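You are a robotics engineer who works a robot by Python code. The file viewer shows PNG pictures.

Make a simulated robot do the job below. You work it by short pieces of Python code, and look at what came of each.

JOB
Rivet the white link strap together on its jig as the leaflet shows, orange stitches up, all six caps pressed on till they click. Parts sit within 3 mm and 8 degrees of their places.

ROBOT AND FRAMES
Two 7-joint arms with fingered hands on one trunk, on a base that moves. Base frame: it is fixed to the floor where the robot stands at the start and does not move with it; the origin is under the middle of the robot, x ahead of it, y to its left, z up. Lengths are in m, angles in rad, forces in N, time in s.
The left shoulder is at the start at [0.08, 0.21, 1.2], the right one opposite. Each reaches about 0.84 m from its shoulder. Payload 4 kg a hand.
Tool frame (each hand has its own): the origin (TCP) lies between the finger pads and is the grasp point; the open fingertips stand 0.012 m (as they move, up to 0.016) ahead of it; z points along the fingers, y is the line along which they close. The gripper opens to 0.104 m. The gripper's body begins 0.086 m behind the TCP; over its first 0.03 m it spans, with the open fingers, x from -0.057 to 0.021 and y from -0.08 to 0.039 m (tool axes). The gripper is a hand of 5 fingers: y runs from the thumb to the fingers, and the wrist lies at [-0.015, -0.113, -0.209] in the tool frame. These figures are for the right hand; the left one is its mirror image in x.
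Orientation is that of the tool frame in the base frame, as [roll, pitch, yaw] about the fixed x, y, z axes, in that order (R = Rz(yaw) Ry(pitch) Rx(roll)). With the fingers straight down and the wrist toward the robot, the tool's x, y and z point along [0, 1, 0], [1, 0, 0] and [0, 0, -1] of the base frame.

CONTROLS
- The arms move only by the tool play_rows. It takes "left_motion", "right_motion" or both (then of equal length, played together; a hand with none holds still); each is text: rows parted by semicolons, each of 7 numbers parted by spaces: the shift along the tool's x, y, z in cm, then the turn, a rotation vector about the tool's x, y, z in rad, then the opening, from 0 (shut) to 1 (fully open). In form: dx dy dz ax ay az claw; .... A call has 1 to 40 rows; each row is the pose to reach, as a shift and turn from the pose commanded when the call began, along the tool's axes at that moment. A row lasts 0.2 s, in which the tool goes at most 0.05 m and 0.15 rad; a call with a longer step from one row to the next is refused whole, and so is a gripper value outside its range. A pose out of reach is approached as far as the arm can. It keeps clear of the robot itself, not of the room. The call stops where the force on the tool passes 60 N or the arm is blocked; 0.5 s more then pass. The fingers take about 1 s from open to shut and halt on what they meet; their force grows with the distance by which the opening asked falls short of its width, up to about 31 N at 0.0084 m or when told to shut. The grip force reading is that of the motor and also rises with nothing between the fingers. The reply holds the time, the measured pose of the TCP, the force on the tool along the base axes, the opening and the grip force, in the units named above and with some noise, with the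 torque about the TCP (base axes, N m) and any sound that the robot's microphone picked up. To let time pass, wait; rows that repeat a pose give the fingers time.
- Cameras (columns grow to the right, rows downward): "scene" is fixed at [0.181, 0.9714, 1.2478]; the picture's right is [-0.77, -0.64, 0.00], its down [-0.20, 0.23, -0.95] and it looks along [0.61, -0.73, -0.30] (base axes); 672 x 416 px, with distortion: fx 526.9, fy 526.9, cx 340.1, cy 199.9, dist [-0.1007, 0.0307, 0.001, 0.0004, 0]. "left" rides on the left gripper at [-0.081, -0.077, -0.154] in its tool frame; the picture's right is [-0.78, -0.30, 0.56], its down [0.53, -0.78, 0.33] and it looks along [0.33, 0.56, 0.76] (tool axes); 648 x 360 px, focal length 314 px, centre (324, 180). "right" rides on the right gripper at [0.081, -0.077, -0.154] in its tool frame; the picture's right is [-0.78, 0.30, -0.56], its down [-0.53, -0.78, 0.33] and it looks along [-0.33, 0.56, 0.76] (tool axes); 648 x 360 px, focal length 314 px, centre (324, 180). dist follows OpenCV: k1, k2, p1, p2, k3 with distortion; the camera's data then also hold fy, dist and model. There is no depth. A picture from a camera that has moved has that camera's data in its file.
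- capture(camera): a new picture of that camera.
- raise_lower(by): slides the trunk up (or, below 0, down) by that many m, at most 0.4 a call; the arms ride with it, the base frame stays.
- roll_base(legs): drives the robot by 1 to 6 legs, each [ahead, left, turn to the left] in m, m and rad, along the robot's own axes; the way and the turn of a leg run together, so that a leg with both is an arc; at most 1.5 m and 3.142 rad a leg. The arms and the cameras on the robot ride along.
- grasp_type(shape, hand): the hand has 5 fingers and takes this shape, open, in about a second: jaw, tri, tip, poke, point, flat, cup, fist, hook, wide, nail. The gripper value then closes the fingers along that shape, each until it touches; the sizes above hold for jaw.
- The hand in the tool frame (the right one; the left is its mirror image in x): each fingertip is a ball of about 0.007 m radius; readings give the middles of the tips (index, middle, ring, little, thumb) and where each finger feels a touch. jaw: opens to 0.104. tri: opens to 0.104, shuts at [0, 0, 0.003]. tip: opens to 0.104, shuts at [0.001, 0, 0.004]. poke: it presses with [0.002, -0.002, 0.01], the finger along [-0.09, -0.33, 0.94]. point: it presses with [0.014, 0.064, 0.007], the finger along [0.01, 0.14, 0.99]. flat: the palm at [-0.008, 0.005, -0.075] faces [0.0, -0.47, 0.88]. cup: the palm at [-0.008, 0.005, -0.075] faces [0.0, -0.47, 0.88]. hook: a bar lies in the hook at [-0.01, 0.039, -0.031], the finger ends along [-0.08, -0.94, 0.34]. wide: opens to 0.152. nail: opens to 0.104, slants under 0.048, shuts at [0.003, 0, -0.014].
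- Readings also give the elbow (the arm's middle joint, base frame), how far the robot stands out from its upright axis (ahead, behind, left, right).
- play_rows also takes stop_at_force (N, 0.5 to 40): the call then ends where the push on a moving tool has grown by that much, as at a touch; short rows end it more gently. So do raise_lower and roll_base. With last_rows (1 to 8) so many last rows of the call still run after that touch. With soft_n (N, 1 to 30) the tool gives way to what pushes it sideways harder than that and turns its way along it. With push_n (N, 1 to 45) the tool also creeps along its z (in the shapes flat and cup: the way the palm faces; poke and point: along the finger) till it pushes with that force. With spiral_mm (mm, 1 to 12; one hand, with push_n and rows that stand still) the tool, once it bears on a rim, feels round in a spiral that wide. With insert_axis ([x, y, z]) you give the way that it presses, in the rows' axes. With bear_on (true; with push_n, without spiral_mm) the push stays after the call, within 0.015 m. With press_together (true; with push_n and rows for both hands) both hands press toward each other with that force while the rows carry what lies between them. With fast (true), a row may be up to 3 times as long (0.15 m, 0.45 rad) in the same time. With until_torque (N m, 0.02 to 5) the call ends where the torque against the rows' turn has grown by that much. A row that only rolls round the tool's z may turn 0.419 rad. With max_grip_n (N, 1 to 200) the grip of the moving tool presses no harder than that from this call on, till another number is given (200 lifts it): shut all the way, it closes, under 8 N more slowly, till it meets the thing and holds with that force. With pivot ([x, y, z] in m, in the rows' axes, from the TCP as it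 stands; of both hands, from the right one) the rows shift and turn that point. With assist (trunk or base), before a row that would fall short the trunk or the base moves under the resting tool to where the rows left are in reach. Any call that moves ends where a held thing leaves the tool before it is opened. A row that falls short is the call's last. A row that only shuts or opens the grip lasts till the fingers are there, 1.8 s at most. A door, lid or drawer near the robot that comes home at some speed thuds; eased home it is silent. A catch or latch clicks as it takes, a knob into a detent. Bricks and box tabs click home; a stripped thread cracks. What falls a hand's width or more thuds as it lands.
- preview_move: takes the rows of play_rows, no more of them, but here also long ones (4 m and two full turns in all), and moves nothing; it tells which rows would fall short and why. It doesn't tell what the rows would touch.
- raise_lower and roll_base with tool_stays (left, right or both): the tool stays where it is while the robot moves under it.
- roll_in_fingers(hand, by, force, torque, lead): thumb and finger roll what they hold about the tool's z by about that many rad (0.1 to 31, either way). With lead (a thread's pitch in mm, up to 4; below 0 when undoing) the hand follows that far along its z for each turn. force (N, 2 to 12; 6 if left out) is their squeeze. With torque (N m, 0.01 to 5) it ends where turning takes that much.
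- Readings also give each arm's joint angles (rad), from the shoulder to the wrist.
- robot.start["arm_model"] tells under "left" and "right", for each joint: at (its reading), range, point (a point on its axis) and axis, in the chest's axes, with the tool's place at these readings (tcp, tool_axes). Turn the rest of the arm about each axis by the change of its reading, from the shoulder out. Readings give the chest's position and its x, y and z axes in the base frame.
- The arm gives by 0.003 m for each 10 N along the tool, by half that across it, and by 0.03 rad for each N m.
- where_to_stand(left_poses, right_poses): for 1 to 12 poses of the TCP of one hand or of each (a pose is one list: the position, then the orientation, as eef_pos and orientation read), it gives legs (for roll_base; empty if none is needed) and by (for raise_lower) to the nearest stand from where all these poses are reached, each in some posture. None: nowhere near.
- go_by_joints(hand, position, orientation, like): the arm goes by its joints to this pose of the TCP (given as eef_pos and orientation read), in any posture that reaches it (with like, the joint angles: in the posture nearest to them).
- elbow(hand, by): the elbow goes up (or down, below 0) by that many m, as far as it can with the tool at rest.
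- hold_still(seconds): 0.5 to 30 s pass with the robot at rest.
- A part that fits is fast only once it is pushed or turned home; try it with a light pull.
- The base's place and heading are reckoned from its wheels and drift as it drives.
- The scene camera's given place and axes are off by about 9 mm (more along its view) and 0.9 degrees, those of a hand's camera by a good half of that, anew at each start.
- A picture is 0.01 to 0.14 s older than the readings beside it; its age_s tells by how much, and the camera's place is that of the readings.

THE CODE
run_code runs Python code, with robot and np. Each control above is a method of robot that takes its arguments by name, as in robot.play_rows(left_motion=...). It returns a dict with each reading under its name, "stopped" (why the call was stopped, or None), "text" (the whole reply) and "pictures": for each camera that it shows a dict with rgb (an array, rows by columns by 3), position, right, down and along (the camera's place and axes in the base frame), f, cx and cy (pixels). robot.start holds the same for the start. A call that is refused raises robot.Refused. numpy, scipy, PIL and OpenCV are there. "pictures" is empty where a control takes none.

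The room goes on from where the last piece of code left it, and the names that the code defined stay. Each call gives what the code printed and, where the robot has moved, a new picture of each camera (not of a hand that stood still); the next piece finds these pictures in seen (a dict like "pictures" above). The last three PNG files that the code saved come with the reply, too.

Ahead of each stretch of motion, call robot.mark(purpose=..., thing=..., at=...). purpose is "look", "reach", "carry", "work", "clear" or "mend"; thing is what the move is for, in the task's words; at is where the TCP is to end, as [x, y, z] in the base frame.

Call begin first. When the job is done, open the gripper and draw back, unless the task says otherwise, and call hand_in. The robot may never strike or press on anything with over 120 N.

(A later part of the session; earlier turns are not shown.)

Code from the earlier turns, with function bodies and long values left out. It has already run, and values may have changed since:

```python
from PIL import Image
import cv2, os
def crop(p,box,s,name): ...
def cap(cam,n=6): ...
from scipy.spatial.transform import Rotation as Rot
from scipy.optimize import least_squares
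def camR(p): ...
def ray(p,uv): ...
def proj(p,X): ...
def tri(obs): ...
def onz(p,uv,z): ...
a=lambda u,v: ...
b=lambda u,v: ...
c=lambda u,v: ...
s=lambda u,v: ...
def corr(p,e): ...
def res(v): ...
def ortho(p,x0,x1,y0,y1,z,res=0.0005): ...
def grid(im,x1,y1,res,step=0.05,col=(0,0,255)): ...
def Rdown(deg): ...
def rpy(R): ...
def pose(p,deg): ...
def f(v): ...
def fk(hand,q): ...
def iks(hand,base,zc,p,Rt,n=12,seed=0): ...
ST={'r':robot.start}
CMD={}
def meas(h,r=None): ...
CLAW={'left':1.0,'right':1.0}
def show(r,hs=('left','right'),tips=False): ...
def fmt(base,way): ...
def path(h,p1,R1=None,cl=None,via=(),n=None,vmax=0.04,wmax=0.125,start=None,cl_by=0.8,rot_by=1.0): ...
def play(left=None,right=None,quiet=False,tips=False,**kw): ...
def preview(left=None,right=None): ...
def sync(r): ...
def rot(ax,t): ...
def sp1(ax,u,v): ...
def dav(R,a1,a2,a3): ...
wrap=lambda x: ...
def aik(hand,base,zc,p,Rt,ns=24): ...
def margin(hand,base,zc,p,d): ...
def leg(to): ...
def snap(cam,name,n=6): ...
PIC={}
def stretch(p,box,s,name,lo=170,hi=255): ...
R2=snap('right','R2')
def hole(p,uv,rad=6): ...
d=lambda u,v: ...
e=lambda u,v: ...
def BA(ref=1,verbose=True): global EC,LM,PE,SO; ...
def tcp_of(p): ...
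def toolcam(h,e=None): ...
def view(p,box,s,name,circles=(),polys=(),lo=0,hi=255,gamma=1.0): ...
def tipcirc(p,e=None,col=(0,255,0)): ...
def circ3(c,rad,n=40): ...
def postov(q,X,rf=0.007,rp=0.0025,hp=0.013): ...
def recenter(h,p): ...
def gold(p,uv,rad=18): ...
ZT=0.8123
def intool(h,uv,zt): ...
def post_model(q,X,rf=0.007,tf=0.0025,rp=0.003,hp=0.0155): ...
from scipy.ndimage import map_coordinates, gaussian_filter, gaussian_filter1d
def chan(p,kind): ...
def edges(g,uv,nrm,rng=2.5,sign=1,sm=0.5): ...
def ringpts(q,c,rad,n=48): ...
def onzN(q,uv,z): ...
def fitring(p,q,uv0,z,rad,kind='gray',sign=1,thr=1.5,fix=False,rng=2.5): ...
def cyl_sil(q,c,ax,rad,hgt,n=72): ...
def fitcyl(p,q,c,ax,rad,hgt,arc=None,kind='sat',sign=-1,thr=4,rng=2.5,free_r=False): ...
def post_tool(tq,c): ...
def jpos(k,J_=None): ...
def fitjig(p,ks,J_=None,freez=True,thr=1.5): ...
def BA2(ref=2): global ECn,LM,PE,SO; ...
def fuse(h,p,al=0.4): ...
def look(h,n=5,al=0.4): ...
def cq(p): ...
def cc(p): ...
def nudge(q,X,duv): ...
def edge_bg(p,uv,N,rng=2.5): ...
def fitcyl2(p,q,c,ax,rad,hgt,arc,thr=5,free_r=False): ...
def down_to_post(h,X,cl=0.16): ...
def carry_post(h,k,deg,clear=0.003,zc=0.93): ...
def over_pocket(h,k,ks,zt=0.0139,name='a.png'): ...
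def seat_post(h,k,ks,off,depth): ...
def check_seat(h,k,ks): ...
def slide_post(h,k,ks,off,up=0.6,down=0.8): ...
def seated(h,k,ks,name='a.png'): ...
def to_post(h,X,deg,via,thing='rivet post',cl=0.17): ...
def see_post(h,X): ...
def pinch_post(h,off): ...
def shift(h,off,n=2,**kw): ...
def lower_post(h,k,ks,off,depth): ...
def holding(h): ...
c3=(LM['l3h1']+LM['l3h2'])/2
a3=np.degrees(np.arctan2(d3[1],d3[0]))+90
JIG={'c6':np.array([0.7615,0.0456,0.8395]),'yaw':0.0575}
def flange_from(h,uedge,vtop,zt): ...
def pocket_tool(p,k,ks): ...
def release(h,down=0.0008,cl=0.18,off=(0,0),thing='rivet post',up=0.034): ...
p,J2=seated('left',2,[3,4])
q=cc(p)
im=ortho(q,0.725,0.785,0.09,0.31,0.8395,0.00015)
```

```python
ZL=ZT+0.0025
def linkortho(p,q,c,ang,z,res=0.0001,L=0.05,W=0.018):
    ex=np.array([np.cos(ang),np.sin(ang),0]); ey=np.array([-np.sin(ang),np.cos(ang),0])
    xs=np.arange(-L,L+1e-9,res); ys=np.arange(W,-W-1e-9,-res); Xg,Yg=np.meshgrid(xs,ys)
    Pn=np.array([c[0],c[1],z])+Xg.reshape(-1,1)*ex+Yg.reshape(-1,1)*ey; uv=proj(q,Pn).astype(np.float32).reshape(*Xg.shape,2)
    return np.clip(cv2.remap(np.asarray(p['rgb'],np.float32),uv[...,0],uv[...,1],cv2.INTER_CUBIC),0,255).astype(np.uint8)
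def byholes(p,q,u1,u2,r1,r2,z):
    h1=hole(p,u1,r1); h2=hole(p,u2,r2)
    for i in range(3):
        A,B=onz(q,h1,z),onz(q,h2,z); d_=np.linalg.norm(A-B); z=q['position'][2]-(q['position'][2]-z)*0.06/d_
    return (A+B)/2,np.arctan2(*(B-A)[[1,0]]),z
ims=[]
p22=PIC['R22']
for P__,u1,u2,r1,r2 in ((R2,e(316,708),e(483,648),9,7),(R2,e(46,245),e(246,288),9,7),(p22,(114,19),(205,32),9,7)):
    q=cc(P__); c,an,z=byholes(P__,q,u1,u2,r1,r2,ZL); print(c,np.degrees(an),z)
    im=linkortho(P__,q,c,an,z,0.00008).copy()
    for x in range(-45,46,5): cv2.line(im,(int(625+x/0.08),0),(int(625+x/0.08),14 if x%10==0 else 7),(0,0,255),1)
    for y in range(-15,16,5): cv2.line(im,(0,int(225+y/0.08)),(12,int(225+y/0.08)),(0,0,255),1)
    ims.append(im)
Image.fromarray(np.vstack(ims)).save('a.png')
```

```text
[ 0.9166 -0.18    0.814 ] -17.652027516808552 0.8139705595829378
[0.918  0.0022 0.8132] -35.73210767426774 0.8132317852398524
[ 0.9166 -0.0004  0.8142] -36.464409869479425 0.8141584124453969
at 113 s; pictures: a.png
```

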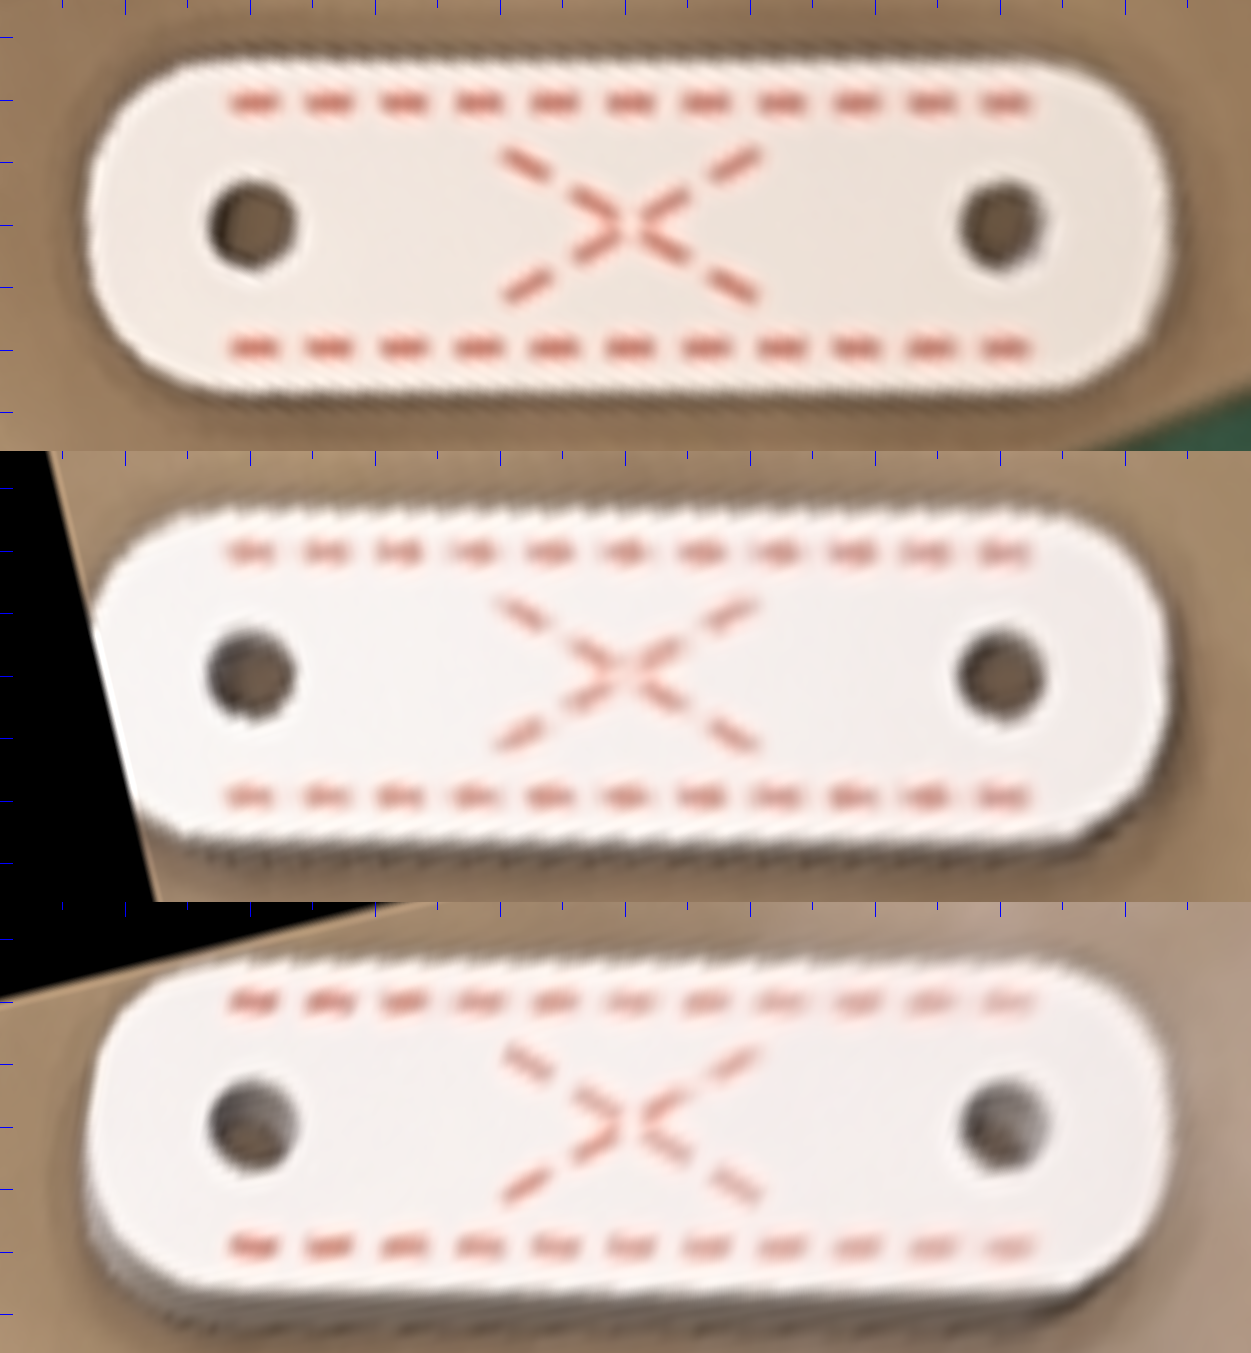

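```python
DASH=np.array([[x,y,0] for y in (9.8,-9.8) for x in range(-30,31,6)]+[[sx*x,sy*x*0.577,0] for sx in (1,-1) for sy in (1,-1) for x in (8.1,2.7)],float)*1e-3
def redness(p):
    im=np.asarray(p['rgb'],float); g=im[...,0]-0.5*(im[...,1]+im[...,2]); y=im.mean(2)
    k=np.ones((7,7),np.uint8); dark=cv2.morphologyEx(y.astype(np.float32),cv2.MORPH_CLOSE,k)
    closed=np.stack([cv2.morphologyEx(im[...,i].astype(np.float32),cv2.MORPH_CLOSE,k) for i in range(3)],-1)
    white=(closed[...,2]>0.88*closed[...,0])&(closed[...,2]>120)
    return np.clip(closed[...,1]-im[...,1],0,None)*white*np.clip((g-4)/10,0,1)
def linkR(an): return rot(np.array([0,0,1.]),an)
def fitlink(p,q,c,R,free=(1,1,1,1,1,1),search=4,model=None,sig=(0.02,0.02,0.002)):
    """pose of the stitched face; R columns: length, width, normal"""
    M=DASH if model is None else model; rd=redness(p); sm=gaussian_filter(rd,0.8); c=np.array(c,float); best=(-1,)
    if search:
        for th in np.radians(np.arange(-6,6.1,1.0)):
            R2=R@linkR(th); A=M@R2.T
            for dx in np.arange(-search,search+.1,0.5):
                P_=np.concatenate([c+A+R@np.array([dx,dy,0])*1e-3 for dy in np.arange(-search,search+.1,0.5)]); uv=proj(q,P_)
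                sc=np.minimum(map_coordinates(sm,[uv[:,1],uv[:,0]],order=1),25).reshape(-1,len(M)).sum(1); k=sc.argmax()
                if sc[k]>best[0]: best=(sc[k],c+R@np.array([dx,-search+0.5*k,0])*1e-3,R2)
        c,R=best[1],best[2]
    c0,R0_=c.copy(),R.copy()
    for it in range(4):
        uv=proj(q,c+M@R.T); obs=[];idx=[];wt=[]
        for i,u in enumerate(uv):
            if not(5<u[0]<642 and 5<u[1]<354): continue
            ys,xs=np.mgrid[int(u[1])-6:int(u[1])+8,int(u[0])-6:int(u[0])+8]; ys=np.clip(ys,0,359); xs=np.clip(xs,0,647)
            Ju=np.c_[proj(q,c+R@(M[i]+[1e-3,0,0]))[0]-u,proj(q,c+R@(M[i]+[0,1e-3,0]))[0]-u]; L=np.stack([xs-u[0],ys-u[1]],-1)@np.linalg.inv(Ju).T
            if abs(abs(M[i,1])-0.0098)>1e-4 and model is None: L=L@linkR(np.sign(M[i,0]*M[i,1])*np.radians(30))[:2,:2]
            w=rd[ys,xs]*np.clip(3.4-np.abs(L[...,0]),0,1)*np.clip(2.0-np.abs(L[...,1]),0,1)
            if w.sum()>25: obs.append([(w*xs).sum()/w.sum(),(w*ys).sum()/w.sum()]); idx.append(i); wt.append(w.sum()/abs(np.linalg.det(Ju)))
        obs=np.array(obs); idx=np.array(idx); wt=np.array(wt); ok=wt>0.55*np.median(wt); obs,idx=obs[ok],idx[ok]; fr=np.array(free)
        mk=lambda v:(c0+R0_@(v[:3]*fr[:3])*1e-3,R0_@Rot.from_rotvec(v[3:]*fr[3:]*1e-2).as_matrix())
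        def f(v):
            c2,R2=mk(v); return np.r_[(proj(q,c2+M[idx]@R2.T)-obs).ravel(),v*0.01]
        so=least_squares(f,np.zeros(6),loss='cauchy',f_scale=0.25); c,R=mk(so.x)
    return c,R,len(idx),float(np.median(np.abs(so.fun[:-6])))
def stadium():
    t=np.linspace(-np.pi/2,np.pi/2,14); a_=np.c_[0.03+0.013*np.cos(t),0.013*np.sin(t),0*t]; return np.vstack([a_,-a_,a_[:1]])
def linkov(q,c,R): return [(proj(q,c+stadium()@R.T),(0,255,0))]+[(proj(q,c+circ3([x,0,0],0.0036)@R.T),(0,255,0)) for x in (-0.03,0.03)]
def angs(R): return 'yaw %.2f pitch %.2f roll %.2f'%tuple(np.degrees([np.arctan2(R[1,0],R[0,0]),np.arcsin(R[2,0]),np.arcsin(R[2,1])]))
pr=look('right'); q=cc(pr)
o=fitlink(pr,q,c3,linkR(np.radians(a3+90))); print(o[0],angs(o[1]),o[2:])
o=fitlink(pr,q,[c3[0],c3[1],ZL],linkR(np.radians(a3+90)),free=(1,1,0,0,0,1)); print(o[0],angs(o[1]),o[2:])
view(pr,(215,195,350,300),9,'a.png',polys=linkov(q,o[0],o[1]),circles=[(u,0.3,(0,0,255)) for u in proj(q,o[0]+DASH@o[1].T)])
q2=cc(p22); o4=fitlink(p22,q2,(LM['l4h1']+LM['l4h2'])/2,linkR(np.radians(22.6))@rot(np.array([1.,0,0]),np.radians(18))); print('l4',o4[0],angs(o4[1]),o4[2:])
view(p22,(215,60,310,200),7,'b.png',polys=linkov(q2,o4[0],o4[1]))
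```

```text
[ 0.7099 -0.1543  0.8162] yaw 118.63 pitch -0.17 roll 0.97 (21, 0.034774764903062305)
[ 0.7106 -0.1544  0.8148] yaw 118.68 pitch 0.00 roll 0.00 (21, 0.06832009136277861)
l4 [ 0.9097 -0.0934  0.8226] yaw 22.46 pitch -1.22 roll 18.47 (13, 0.1353990396417828)
at 113 s; pictures: a.png, b.png
```

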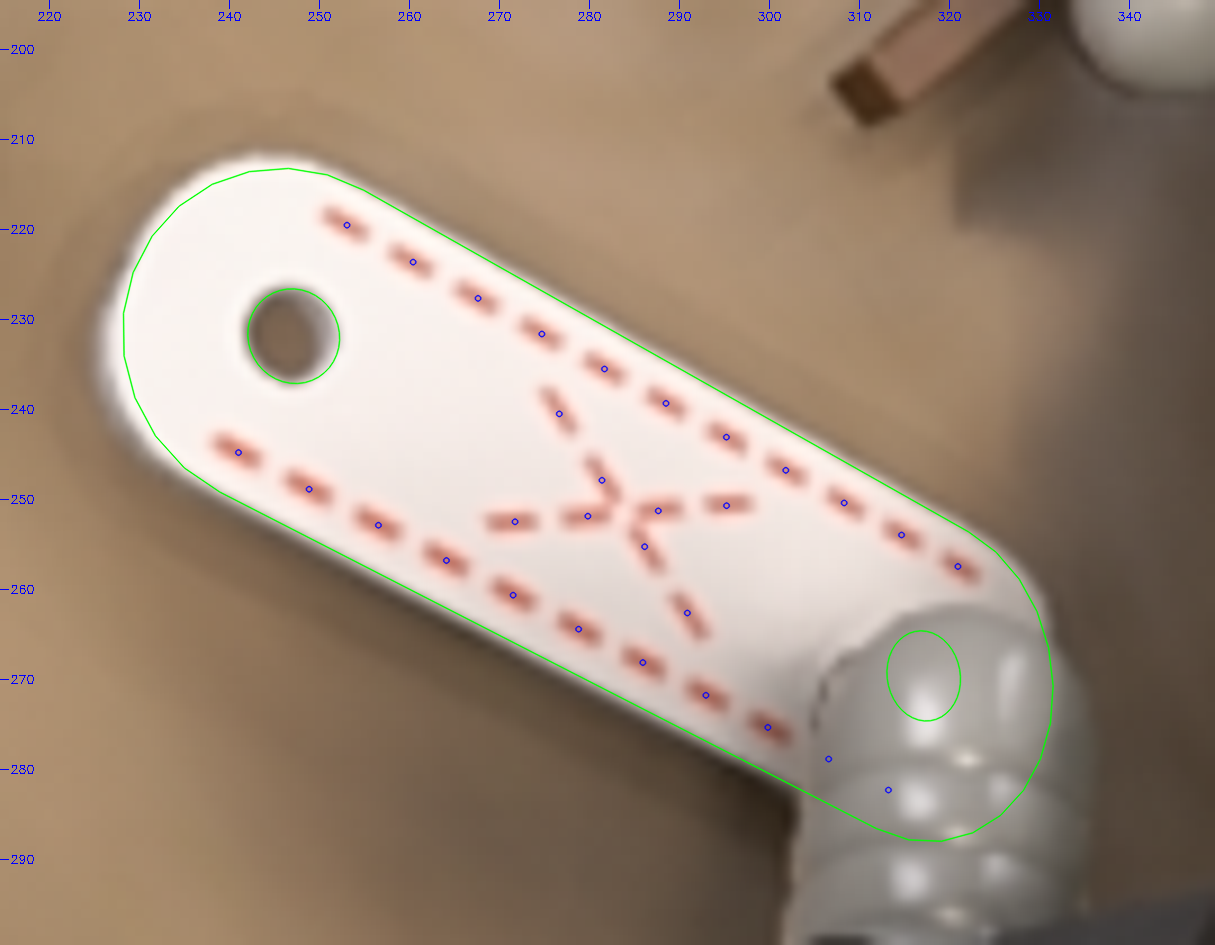

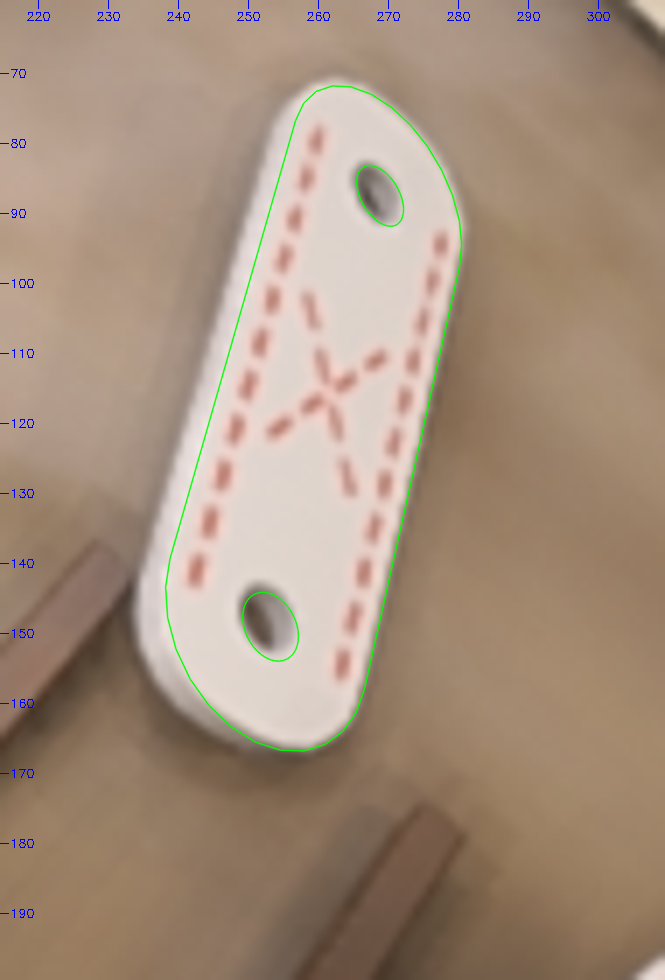

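```python
NAILX={'right':0.002,'left':-0.002}
cl3=np.array([0.7102,-0.1543,ZT]); Rt=Rdown(28.65); t=cl3-Rt@np.array([NAILX['right'],-0.001,0])
robot.mark(purpose='reach',thing='link (front right)',at=[float(t[0]),float(t[1]),0.807])
P0=CMD['right'][0]
play(right=path('right',t+[0,0,0.004],Rt,0.37,via=[[t[0],t[1],P0[2]-0.015]],n=4))
P0,Rt=CMD['right']
r=play(right=[(P0,Rt,0.37)]*6,push_n=3,tips=True)
p=look('right'); q=cc(p); o=fitlink(p,q,cl3+[0,0,0.003],linkR(np.radians(118.65))); P0,Rt=CMD['right']; print(Rt.T@(o[0]-P0),angs(o[1]),o[2:])
view(p,(260,150,420,330),6,'a.png',polys=linkov(q,o[0],o[1]),circles=tipcirc(p),gamma=0.7)
```

```text
t 114.9 stopped None {}
  right [ 0.7112 -0.1556  0.8182] dir 28.60 z [ 0.002  0.008 -1.   ] F [-0.3, 0.6, -0.2] gap 0.0394 g 0.0 q [ 1.6   0.09 -1.05  1.9   0.6  -1.54 -0.86] el [0.3714, -0.107, 0.8986]
t 116.5 stopped None {}
  right [ 0.7113 -0.1549  0.8109] dir 28.49 z [ 0.002  0.008 -1.   ] F [0.0, -0.2, 0.3] gap 0.0394 g 0.1 q [ 1.6   0.07 -1.04  1.89  0.59 -1.52 -0.88] el [0.3699, -0.1019, 0.899]
    [[0.0019, 0.0265, -0.0136], [-0.0092, -0.0052, -0.047], [-0.025, -0.0062, -0.0552], [-0.0361, -0.0082, -0.0625], [0.0021, -0.0283, -0.0148]]
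[ 0.0012 -0.0003 -0.004 ] yaw 118.67 pitch -0.17 roll 0.10 (18, 0.03745700074694014)
at 117 s; pictures: scene, right, a.png
```

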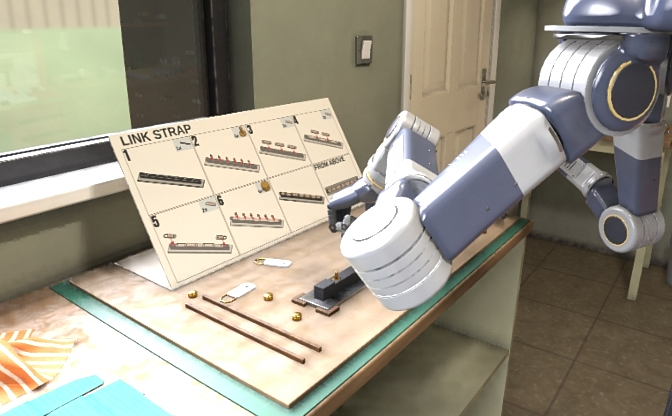

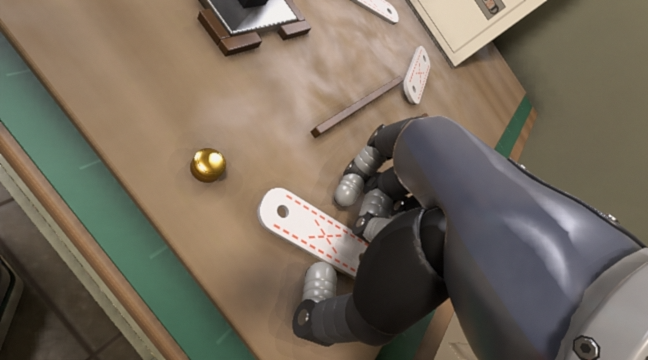

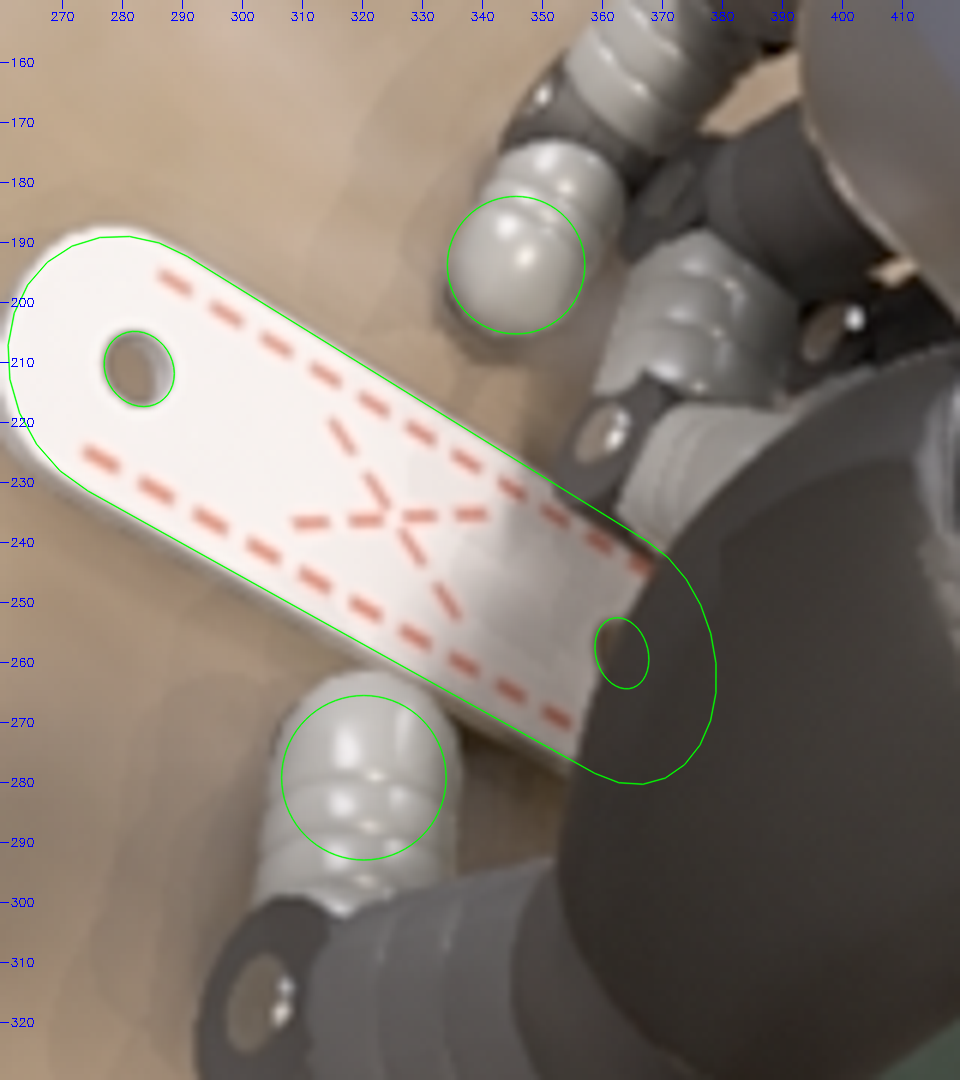

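```python
P0,Rt=CMD['right']
r=play(right=[(P0-[0,0,0.001*min(k,2)],Rt,0.37) for k in range(1,7)],push_n=3,tips=True)
p=look('right'); q=cc(p); o=fitlink(p,q,cl3+[0,0,0.003],linkR(np.radians(118.65))); P0,Rt=CMD['right']; print(Rt.T@(o[0]-P0),angs(o[1]),o[2:])
view(p,(260,150,420,330),6,'a.png',polys=linkov(q,o[0],o[1]),circles=tipcirc(p),gamma=0.7)
```

```text
t 118.1 stopped None {'right_touch': [[0.0047, 0.0231, -0.0079], None, None, None, None]}
  right [ 0.71   -0.1558  0.8061] dir 28.71 z [ 0.006  0.008 -1.   ] F [-1.3, 0.8, 3.4] gap 0.0394 g 0.1 q [ 1.61  0.05 -1.04  1.87  0.58 -1.52 -0.92] el [0.373, -0.0953, 0.8966]
    [[0.0019, 0.0265, -0.0136], [-0.0092, -0.0052, -0.047], [-0.025, -0.0062, -0.0552], [-0.0361, -0.0082, -0.0625], [0.0021, -0.0283, -0.0148]]
[ 0.0005  0.0002 -0.0102] yaw 118.87 pitch -0.08 roll 0.23 (17, 0.037283885719716636)
at 118 s; pictures: scene, right, a.png
```

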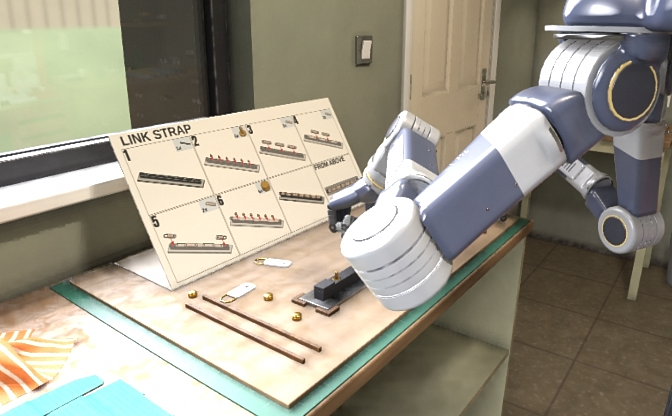

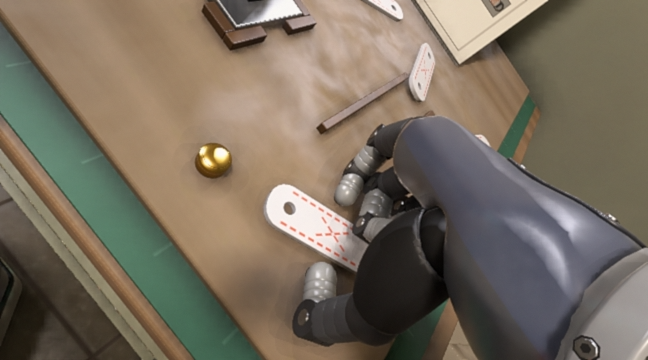

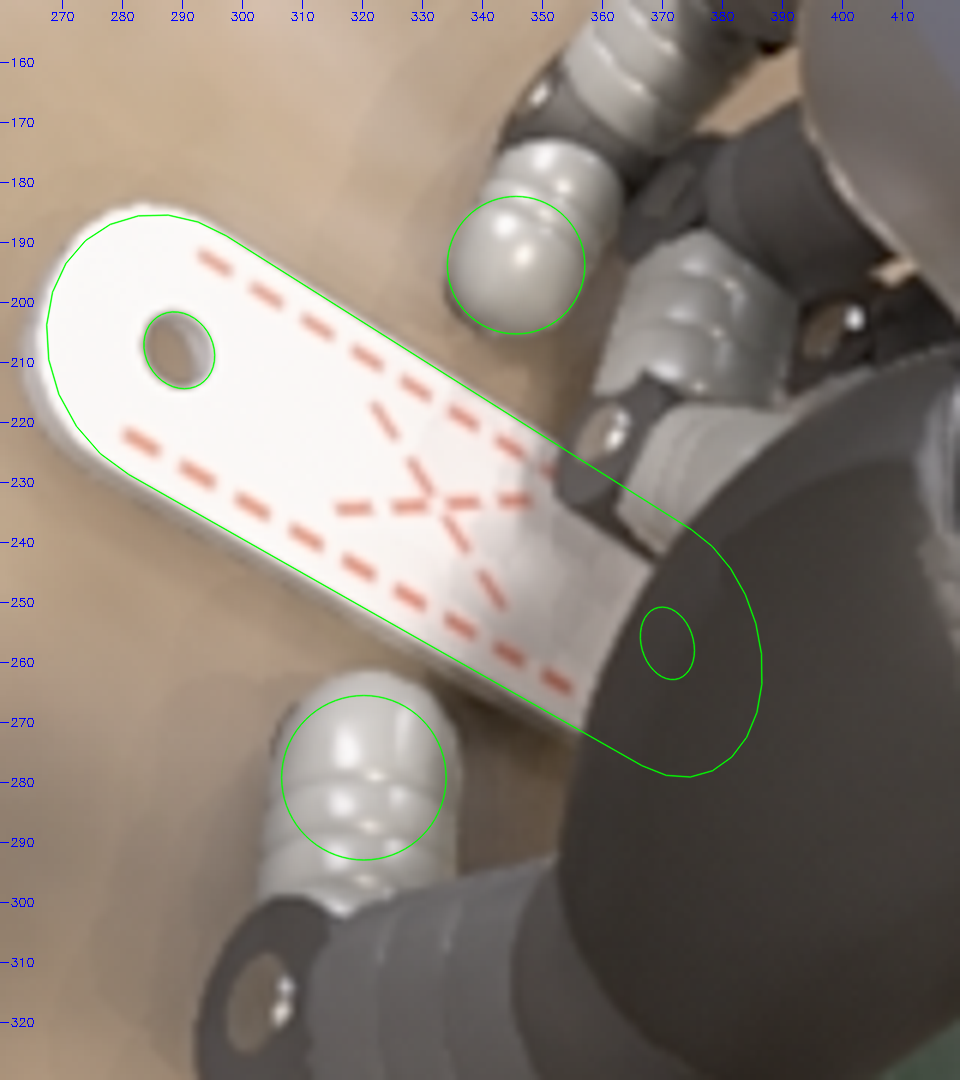

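```python
P0,Rt=CMD['right']
r=play(right=[(P0,Rt,0.0),(P0,Rt,0.0)],push_n=3,max_grip_n=5,tips=True)
p=look('right'); q=cc(p); o=fitlink(p,q,cl3+[0,0,0.003],linkR(np.radians(118.65))); P0,Rt=CMD['right']; print(Rt.T@(o[0]-P0),angs(o[1]),o[2:])
view(p,(260,150,420,330),6,'a.png',polys=linkov(q,o[0],o[1]),circles=tipcirc(p),gamma=0.7)
```

```text
t 119.4 stopped None {'right_touch': [[0.0014, 0.0135, -0.0092], None, None, None, [-0.0001, -0.0139, -0.0101]]}
  right [ 0.7101 -0.1562  0.8057] dir 28.66 z [-0.001  0.003 -1.   ] F [-1.2, 0.5, 4.3] gap 0.0227 g 5.2 q [ 1.6   0.06 -1.04  1.87  0.58 -1.52 -0.91] el [0.3726, -0.0971, 0.8986]
    [[0.0029, 0.0168, -0.0139], [-0.0087, -0.0036, -0.049], [-0.0252, -0.0066, -0.0569], [-0.0359, -0.008, -0.0635], [0.0018, -0.02, -0.0145]]
[ 0.001  -0.0007 -0.0102] yaw 119.08 pitch -0.11 roll -0.11 (12, 0.053934204086246496)
at 119 s; pictures: scene, right, a.png
```

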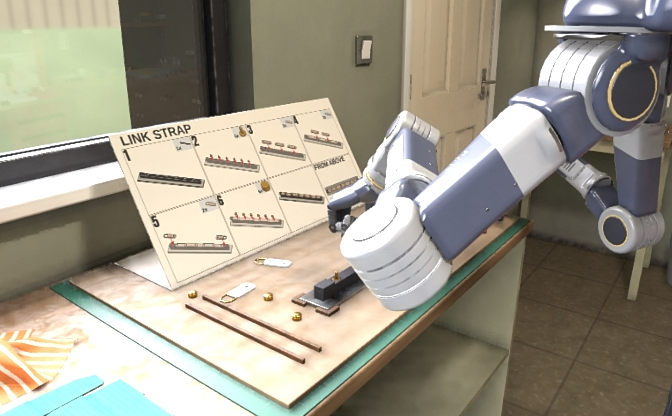

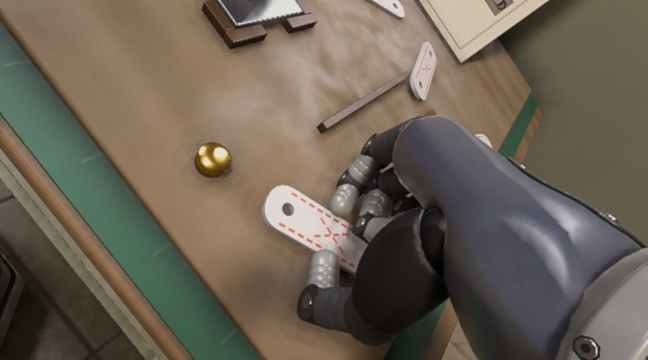

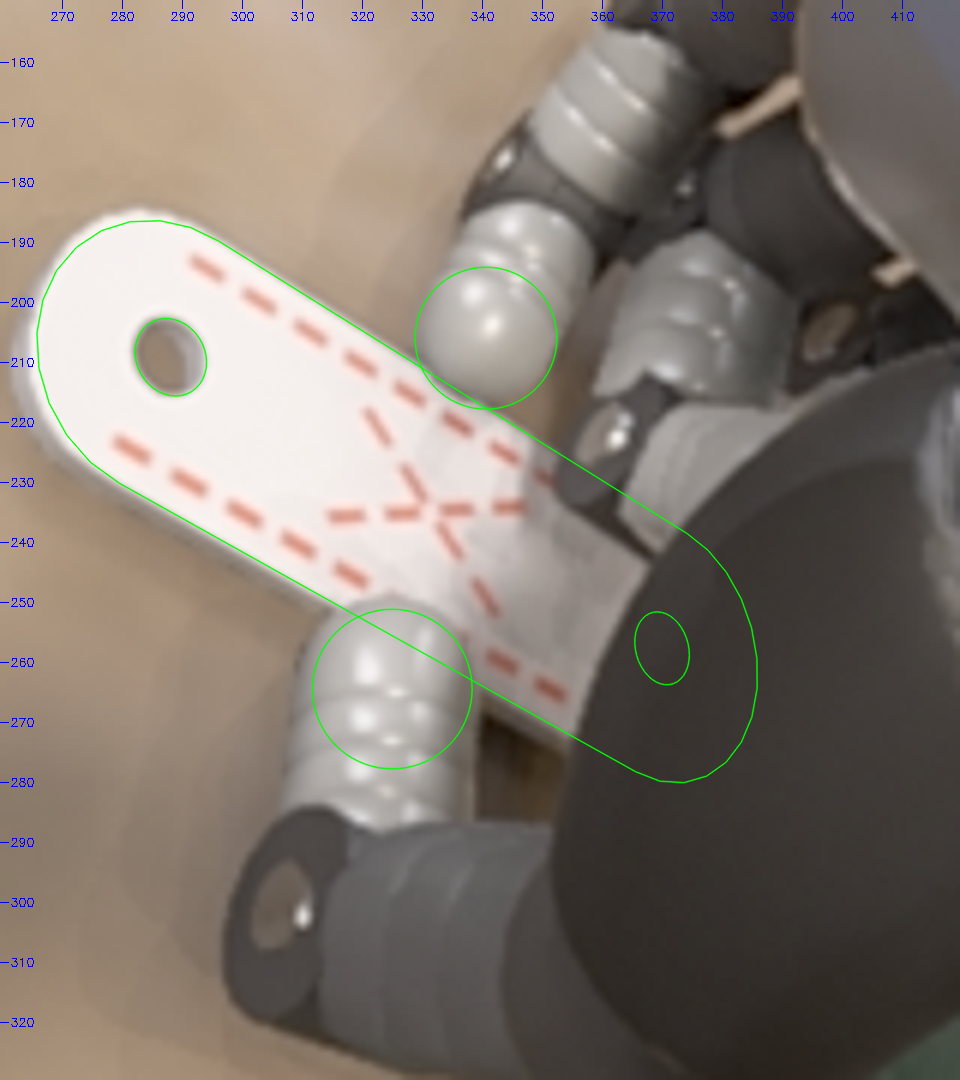

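```python
def inhand(h,p,c0=None,R0_=None,search=3,model=None):
    tq=toolcam(h); c0=np.array([NAILX[h]/2,-0.0007,-0.0102]) if c0 is None else c0
    R0_=np.diag([1.,-1,-1]) if R0_ is None else R0_
    c,R,n,e_=fitlink(p,tq,c0,R0_,search=search,model=model); rv=np.degrees(Rot.from_matrix(R@np.diag([1.,-1,-1]).T).as_rotvec())
    print('in hand',c*1000,'turn about tool x,y,z',rv.round(2),n,round(e_,3)); return c,R
P0,Rt=CMD['right']; robot.mark(purpose='carry',thing='link',at=[0.76,0.075,0.834])
r=play(right=[(P0+[0,0,z],Rt,0.0) for z in (0.004,0.012,0.02,0.028,0.036)],tips=True)
p=look('right'); cH,RH=inhand('right',p)
view(p,(250,150,420,330),6,'a.png',polys=linkov(toolcam('right'),cH,RH),gamma=0.7)
```

```text
t 120.8 stopped None {'right_touch': [[-0.0002, 0.0117, -0.0088], None, None, None, [0.0002, -0.0138, -0.0084]]}
  right [ 0.7103 -0.1556  0.8391] dir 28.66 z [ 0.     0.001 -1.   ] F [-0.2, 0.4, 0.8] gap 0.0208 g 4.9 q [ 1.49  0.14 -0.96  1.95  0.63 -1.59 -0.79] el [0.3751, -0.1215, 0.8983]
    [[0.0029, 0.0168, -0.0139], [-0.0088, -0.003, -0.0571], [-0.0254, -0.0058, -0.0633], [-0.0356, -0.0064, -0.0683], [0.0022, -0.0196, -0.015]]
in hand [ 1.3504 -0.5129 -9.8276] turn about tool x,y,z [-0.32 -4.16  0.49] 13 0.04
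at 121 s; pictures: scene, right, a.png
```

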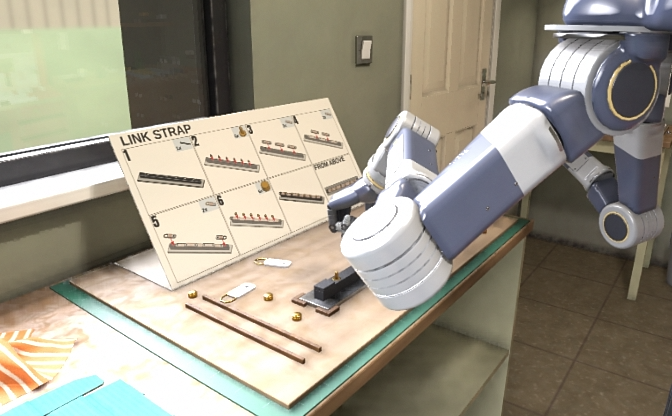

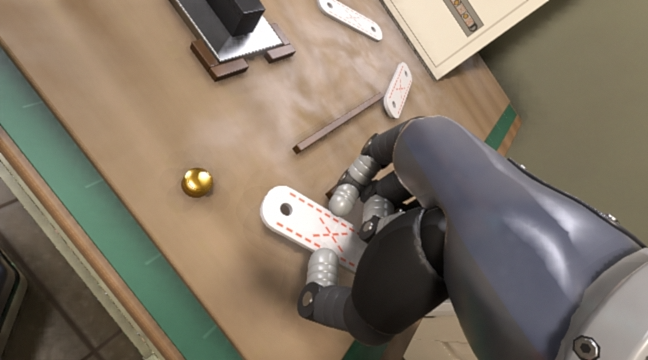

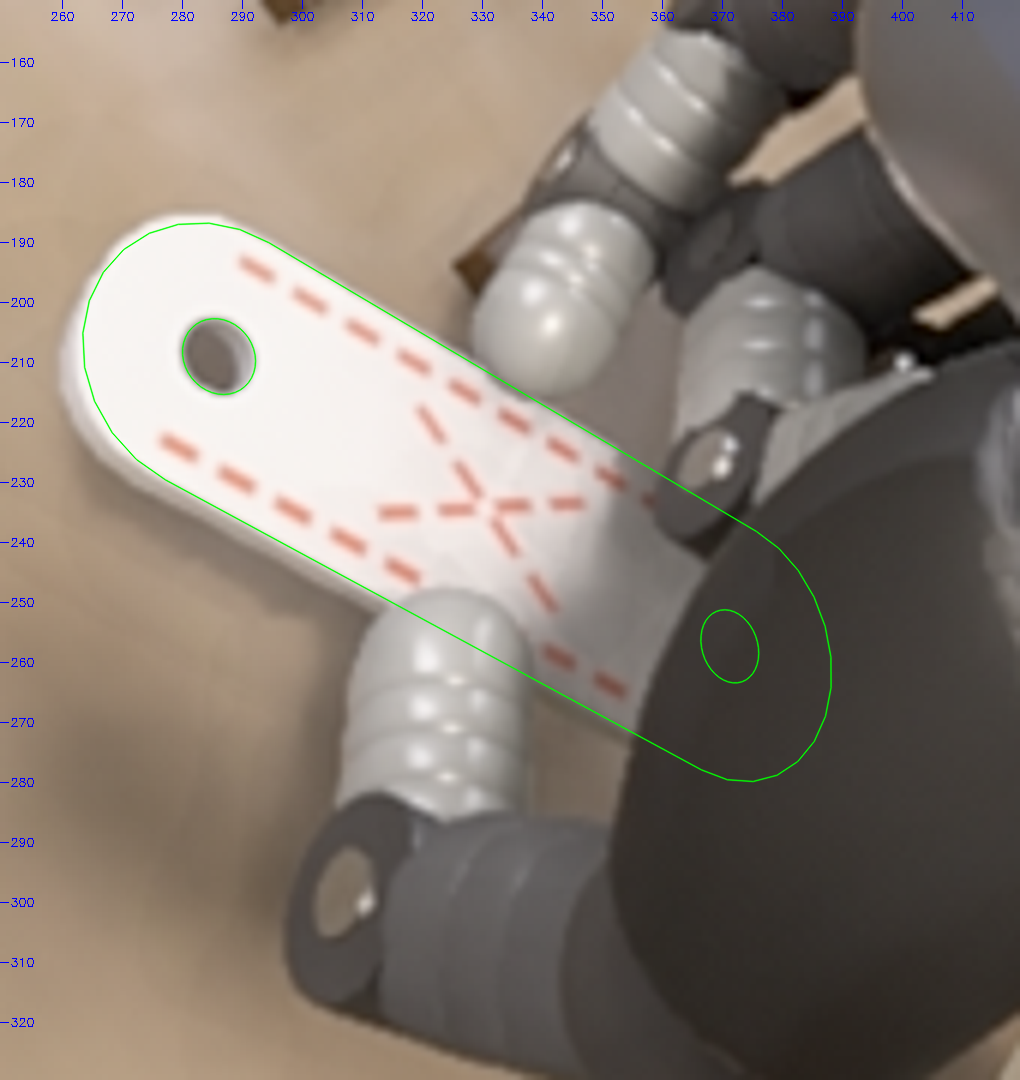

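```python
PINZ=0.013
def linkpose(k1,k2,ztop,J_=None,tip=0.0,h='right'):
    """wanted pose of a link's stitched face; its x runs like the tool's x (toward post 1); tip>0 lowers the end near the camera"""
    J_=J_ or JIG; c=(jpos(k1,J_)+jpos(k2,J_))/2; c[2]=J_['c6'][2]+ztop
    return c,linkR(J_['yaw']+np.pi/2)@rot(np.array([0,1.,0]),np.radians(tip if h=='right' else -tip))
def toolfor(c,R,cH,RH):
    Rt=R@RH.T; return c-Rt@cH,Rt
def fitbar(p,posts,span,J_=None,dz=0.0):
    """jig pose as seen in p: sideways and turn from the bar's top edges, lengthwise from the posts' flanges"""
    q=cc(p); g=chan(p,'gray'); J_=dict(J_ or JIG); J_['c6']=J_['c6']+[0,0,dz]; z=J_['c6'][2]
    for it in range(3):
        u=np.array([-np.sin(J_['yaw']),np.cos(J_['yaw']),0]); v=np.array([u[1],-u[0],0]); ks=np.linspace(span[0],span[1],60); Cc=np.array([jpos(k,J_) for k in ks]); rows=[]
        for sd in (1,-1):
            A=Cc+sd*0.011*v; uv=proj(q,A); nr=proj(q,A+sd*0.001*v)-uv; tg=proj(q,A+0.001*u)-uv; tg/=np.linalg.norm(tg,axis=1)[:,None]; nr-=tg*(nr*tg).sum(1)[:,None]; nr/=np.linalg.norm(nr,axis=1)[:,None]
            E_,st=edges(g,uv,nr,(4,2,1.5)[it],0 if sd==1 else -1); m=(st>3)&(uv[:,0]>5)&(uv[:,0]<642)&(uv[:,1]>5)&(uv[:,1]<354)
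            Q=onzN(q,E_[m],z)-J_['c6']; rows+= [(a_,b_-sd*0.011,sd) for a_,b_ in zip(Q@u,Q@v)]
        rows=np.array(rows); s0=rows[:,0].mean()
        so=least_squares(lambda w:np.r_[(rows[:,1]-w[0]*1e-3-w[1]*1e-2*(rows[:,0]-s0)-w[2]*1e-3*rows[:,2])*1e3,w[2]*0.3],[0,0,0],loss='cauchy',f_scale=0.15); w=so.x
        J_['c6']=J_['c6']+v*(w[0]*1e-3-w[1]*1e-2*s0); J_['yaw']-=w[1]*1e-2
    al=[]
    for k in posts:
        o=fitcyl(p,q,jpos(k,J_),[0,0,1],0.007,0.0001,rng=4,free_r=True); o=fitcyl2(p,q,o[0],[0,0,1],0.007,0.0001,(0,359),free_r=True); al.append(((o[0]-jpos(k,J_))@u,(o[0]-jpos(k,J_))@v))
    al=np.array(al).reshape(-1,2)
    if len(al): J_['c6']=J_['c6']+u*al[:,0].mean()
    print('bar: half width %+.2f res %.2f posts'%(w[2],np.median(np.abs(so.fun))),(al*1000).round(2).tolist(),J_['c6'],'yaw %.4f'%J_['yaw']); return J_
def over_link(h,k1,k2,posts,span,name='a.png',dz=0.0):
    global cH,RH
    p=look(h); q=cc(p); P0,Rt=CMD[h]; cH,RH=inhand(h,p,cH,RH,search=2); J2=fitbar(p,posts,span,dz=dz)
    cw=P0+Rt@cH; Rw=Rt@RH; E_=[]
    for k,sx in ((k1,0.03),(k2,-0.03)):
        hw=cw+Rw@np.array([sx,0,-0.003]); d_=Rt.T@(jpos(k,J2)+[0,0,PINZ]-hw); E_.append(d_); print(' pin',k,'from hole (tool mm)',(d_*1000).round(2))
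    u0=235 if h=='right' else 243
    view(p,(u0,160,u0+170,290),7,name,polys=linkov(q,cw,Rw)+[(proj(q,circ3(jpos(k,J2)+[0,0,PINZ],0.002)),(255,0,0)) for k in range(1,7)],gamma=0.8)
    return p,J2,np.array(E_)
ST['r']=robot.grasp_type(shape='nail',hand='left'); CLAW['left']=1.0
t,Rt=toolfor(*linkpose(5,6,0.022,tip=2),cH,RH); P0=CMD['right'][0]
wr=path('right',t,Rt,0.0,via=[[P0[0],P0[1]+0.02,0.89],t+[0,-0.01,0.04]],n=11,rot_by=0.85)
d1=LM['l1h1']-LM['l1h2']; a1=np.degrees(np.arctan2(d1[1],d1[0]))-90; print(a1)
wl=path('left',[0.655,0.315,0.885],Rdown(a1),0.37,via=[[0.70,0.31,0.90]],n=7)
print(preview(left=wl+wl[-1:]*4,right=wr)[:120])
r=play(left=wl,right=wr+wr[-1:],tips=True)
p,J2,E_=over_link('right',5,6,[3,4],(2.4,4.5))
```

```text
-3.0911045077630206
every row is in reach
left fingertips at the last pose, as now bent (base frame): [[0.71, 0.312, 0.881], [0.651, 0.323, 
t 124.6 stopped None {'right_touch': [[-0.0007, 0.0122, -0.0087], None, None, None, [-0.0013, -0.0138, -0.0077]]}
  left [0.6549 0.3172 0.8862] dir -2.85 z [ 0.006  0.001 -1.   ] F [-0.5, -0.5, -0.4] gap 0.04 g 0.1 q [ 1.36  1.01 -1.96  2.31  0.39 -1.3   0.95] el [0.3787, 0.5864, 1.0464]
    [[-0.0017, 0.026, -0.0136], [0.0087, -0.0042, -0.047], [0.0248, -0.0068, -0.0562], [0.0353, -0.0082, -0.0619], [-0.0013, -0.027, -0.016]]
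  right [0.7607 0.0732 0.8516] dir 4.30 z [-0.     0.038 -0.999] F [-0.8, -0.8, -0.7] gap 0.0207 g 5.1 q [ 0.56  0.37 -1.16  1.88 -0.02 -1.48  0.68] el [0.4702, -0.1562, 0.9146]
    [[0.0029, 0.0168, -0.0139], [-0.0088, -0.003, -0.0571], [-0.0254, -0.0058, -0.0633], [-0.0356, -0.0064, -0.0683], [0.0022, -0.0196, -0.015]]
in hand [ 1.4496 -0.4621 -9.3705] turn about tool x,y,z [-0.33 -9.28  0.52] 17 0.076
bar: half width -0.55 res 0.04 posts [[0.31, 0.2], [0.39, 0.22]] [0.7611 0.0459 0.8395] yaw 0.0522
 pin 5 from hole (tool mm) [ 0.97 -0.03  1.75]
 pin 6 from hole (tool mm) [ 0.24 -0.48  9.15]
at 125 s; pictures: scene, right, left, a.png
```

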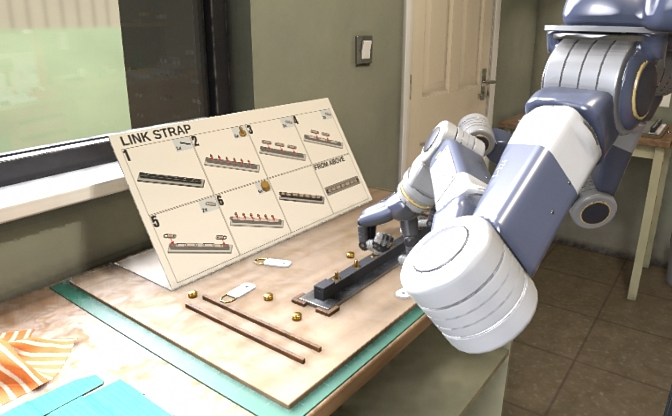

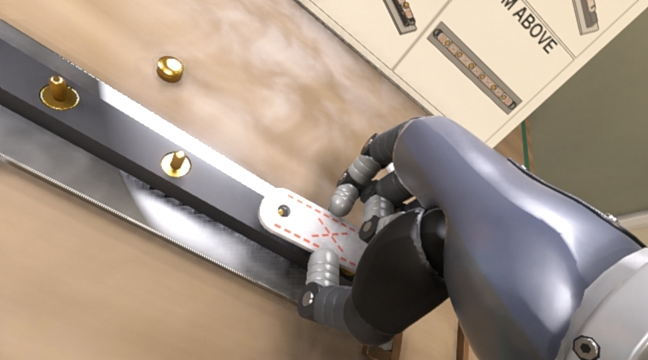

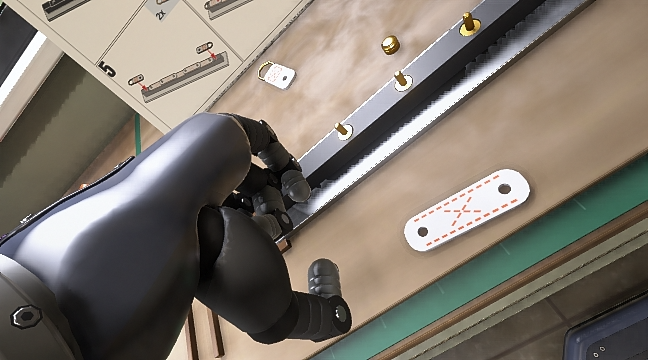

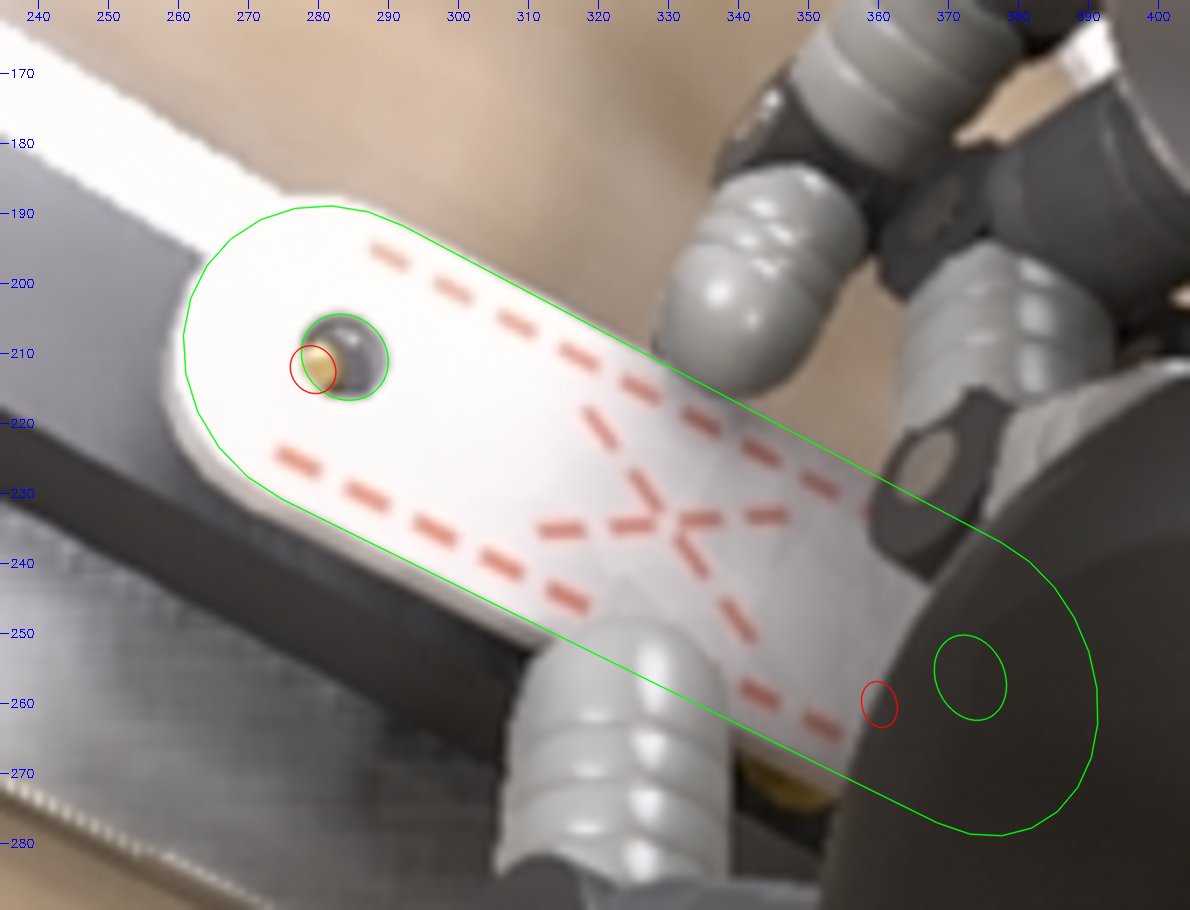

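```python
def thread_link(h,k1,k2,J2,zs,tip=2.0,adj=(0,0),force=2.5):
    P0,Ra=CMD[h]; way=[]
    for i,(z,tp) in enumerate(zs):
        c,R=linkpose(k1,k2,z*1e-3,J2,tp,h); t,Rt=toolfor(c,R,cH,RH); way.append((t+Rt@np.array([adj[0],adj[1],0])*1e-3,Rt,CLAW[h]))
    print('first step',(way[0][0]-P0)*1000)
    return play(**{h:way+way[-1:]},stop_at_force=force,tips=True)
robot.mark(purpose='carry',thing='link',at=[0.76,0.075,0.836])
r=thread_link('right',5,6,J2,[(20.3,5.5),(18.6,4.3),(17,3.3),(15.3,3),(13.5,3),(11.5,3)],adj=(-0.1,0.1))
p,J2,E_=over_link('right',5,6,[3,4],(2.4,4.5))
```

```text
first step [-0.2427  0.5865 -1.1363]
t 126.2 stopped None {'right_touch': [[-0.0017, 0.0121, -0.0086], None, None, None, [-0.0015, -0.0139, -0.0085]]}
  right [0.7601 0.0764 0.8409] dir 3.62 z [-0.015  0.106 -0.994] F [-0.4, 0.6, -0.5] gap 0.0207 g 5.1 q [ 0.62  0.33 -1.17  1.87  0.02 -1.41  0.66] el [0.4538, -0.1516, 0.9139]
    [[0.0029, 0.0168, -0.0139], [-0.0088, -0.003, -0.0571], [-0.0254, -0.0058, -0.0633], [-0.0356, -0.0064, -0.0683], [0.0022, -0.0196, -0.015]]
in hand [ 1.6765 -0.7218 -9.5724] turn about tool x,y,z [  0.02 -10.35   0.66] 18 0.093
bar: half width -0.52 res 0.05 posts [[0.08, 0.2], [0.03, -0.4]] [0.7609 0.0456 0.8395] yaw 0.0547
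 pin 5 from hole (tool mm) [ 0.27 -0.39 -6.71]
 pin 6 from hole (tool mm) [-0.35 -0.15 -2.42]
at 126 s; pictures: scene, right, a.png
```

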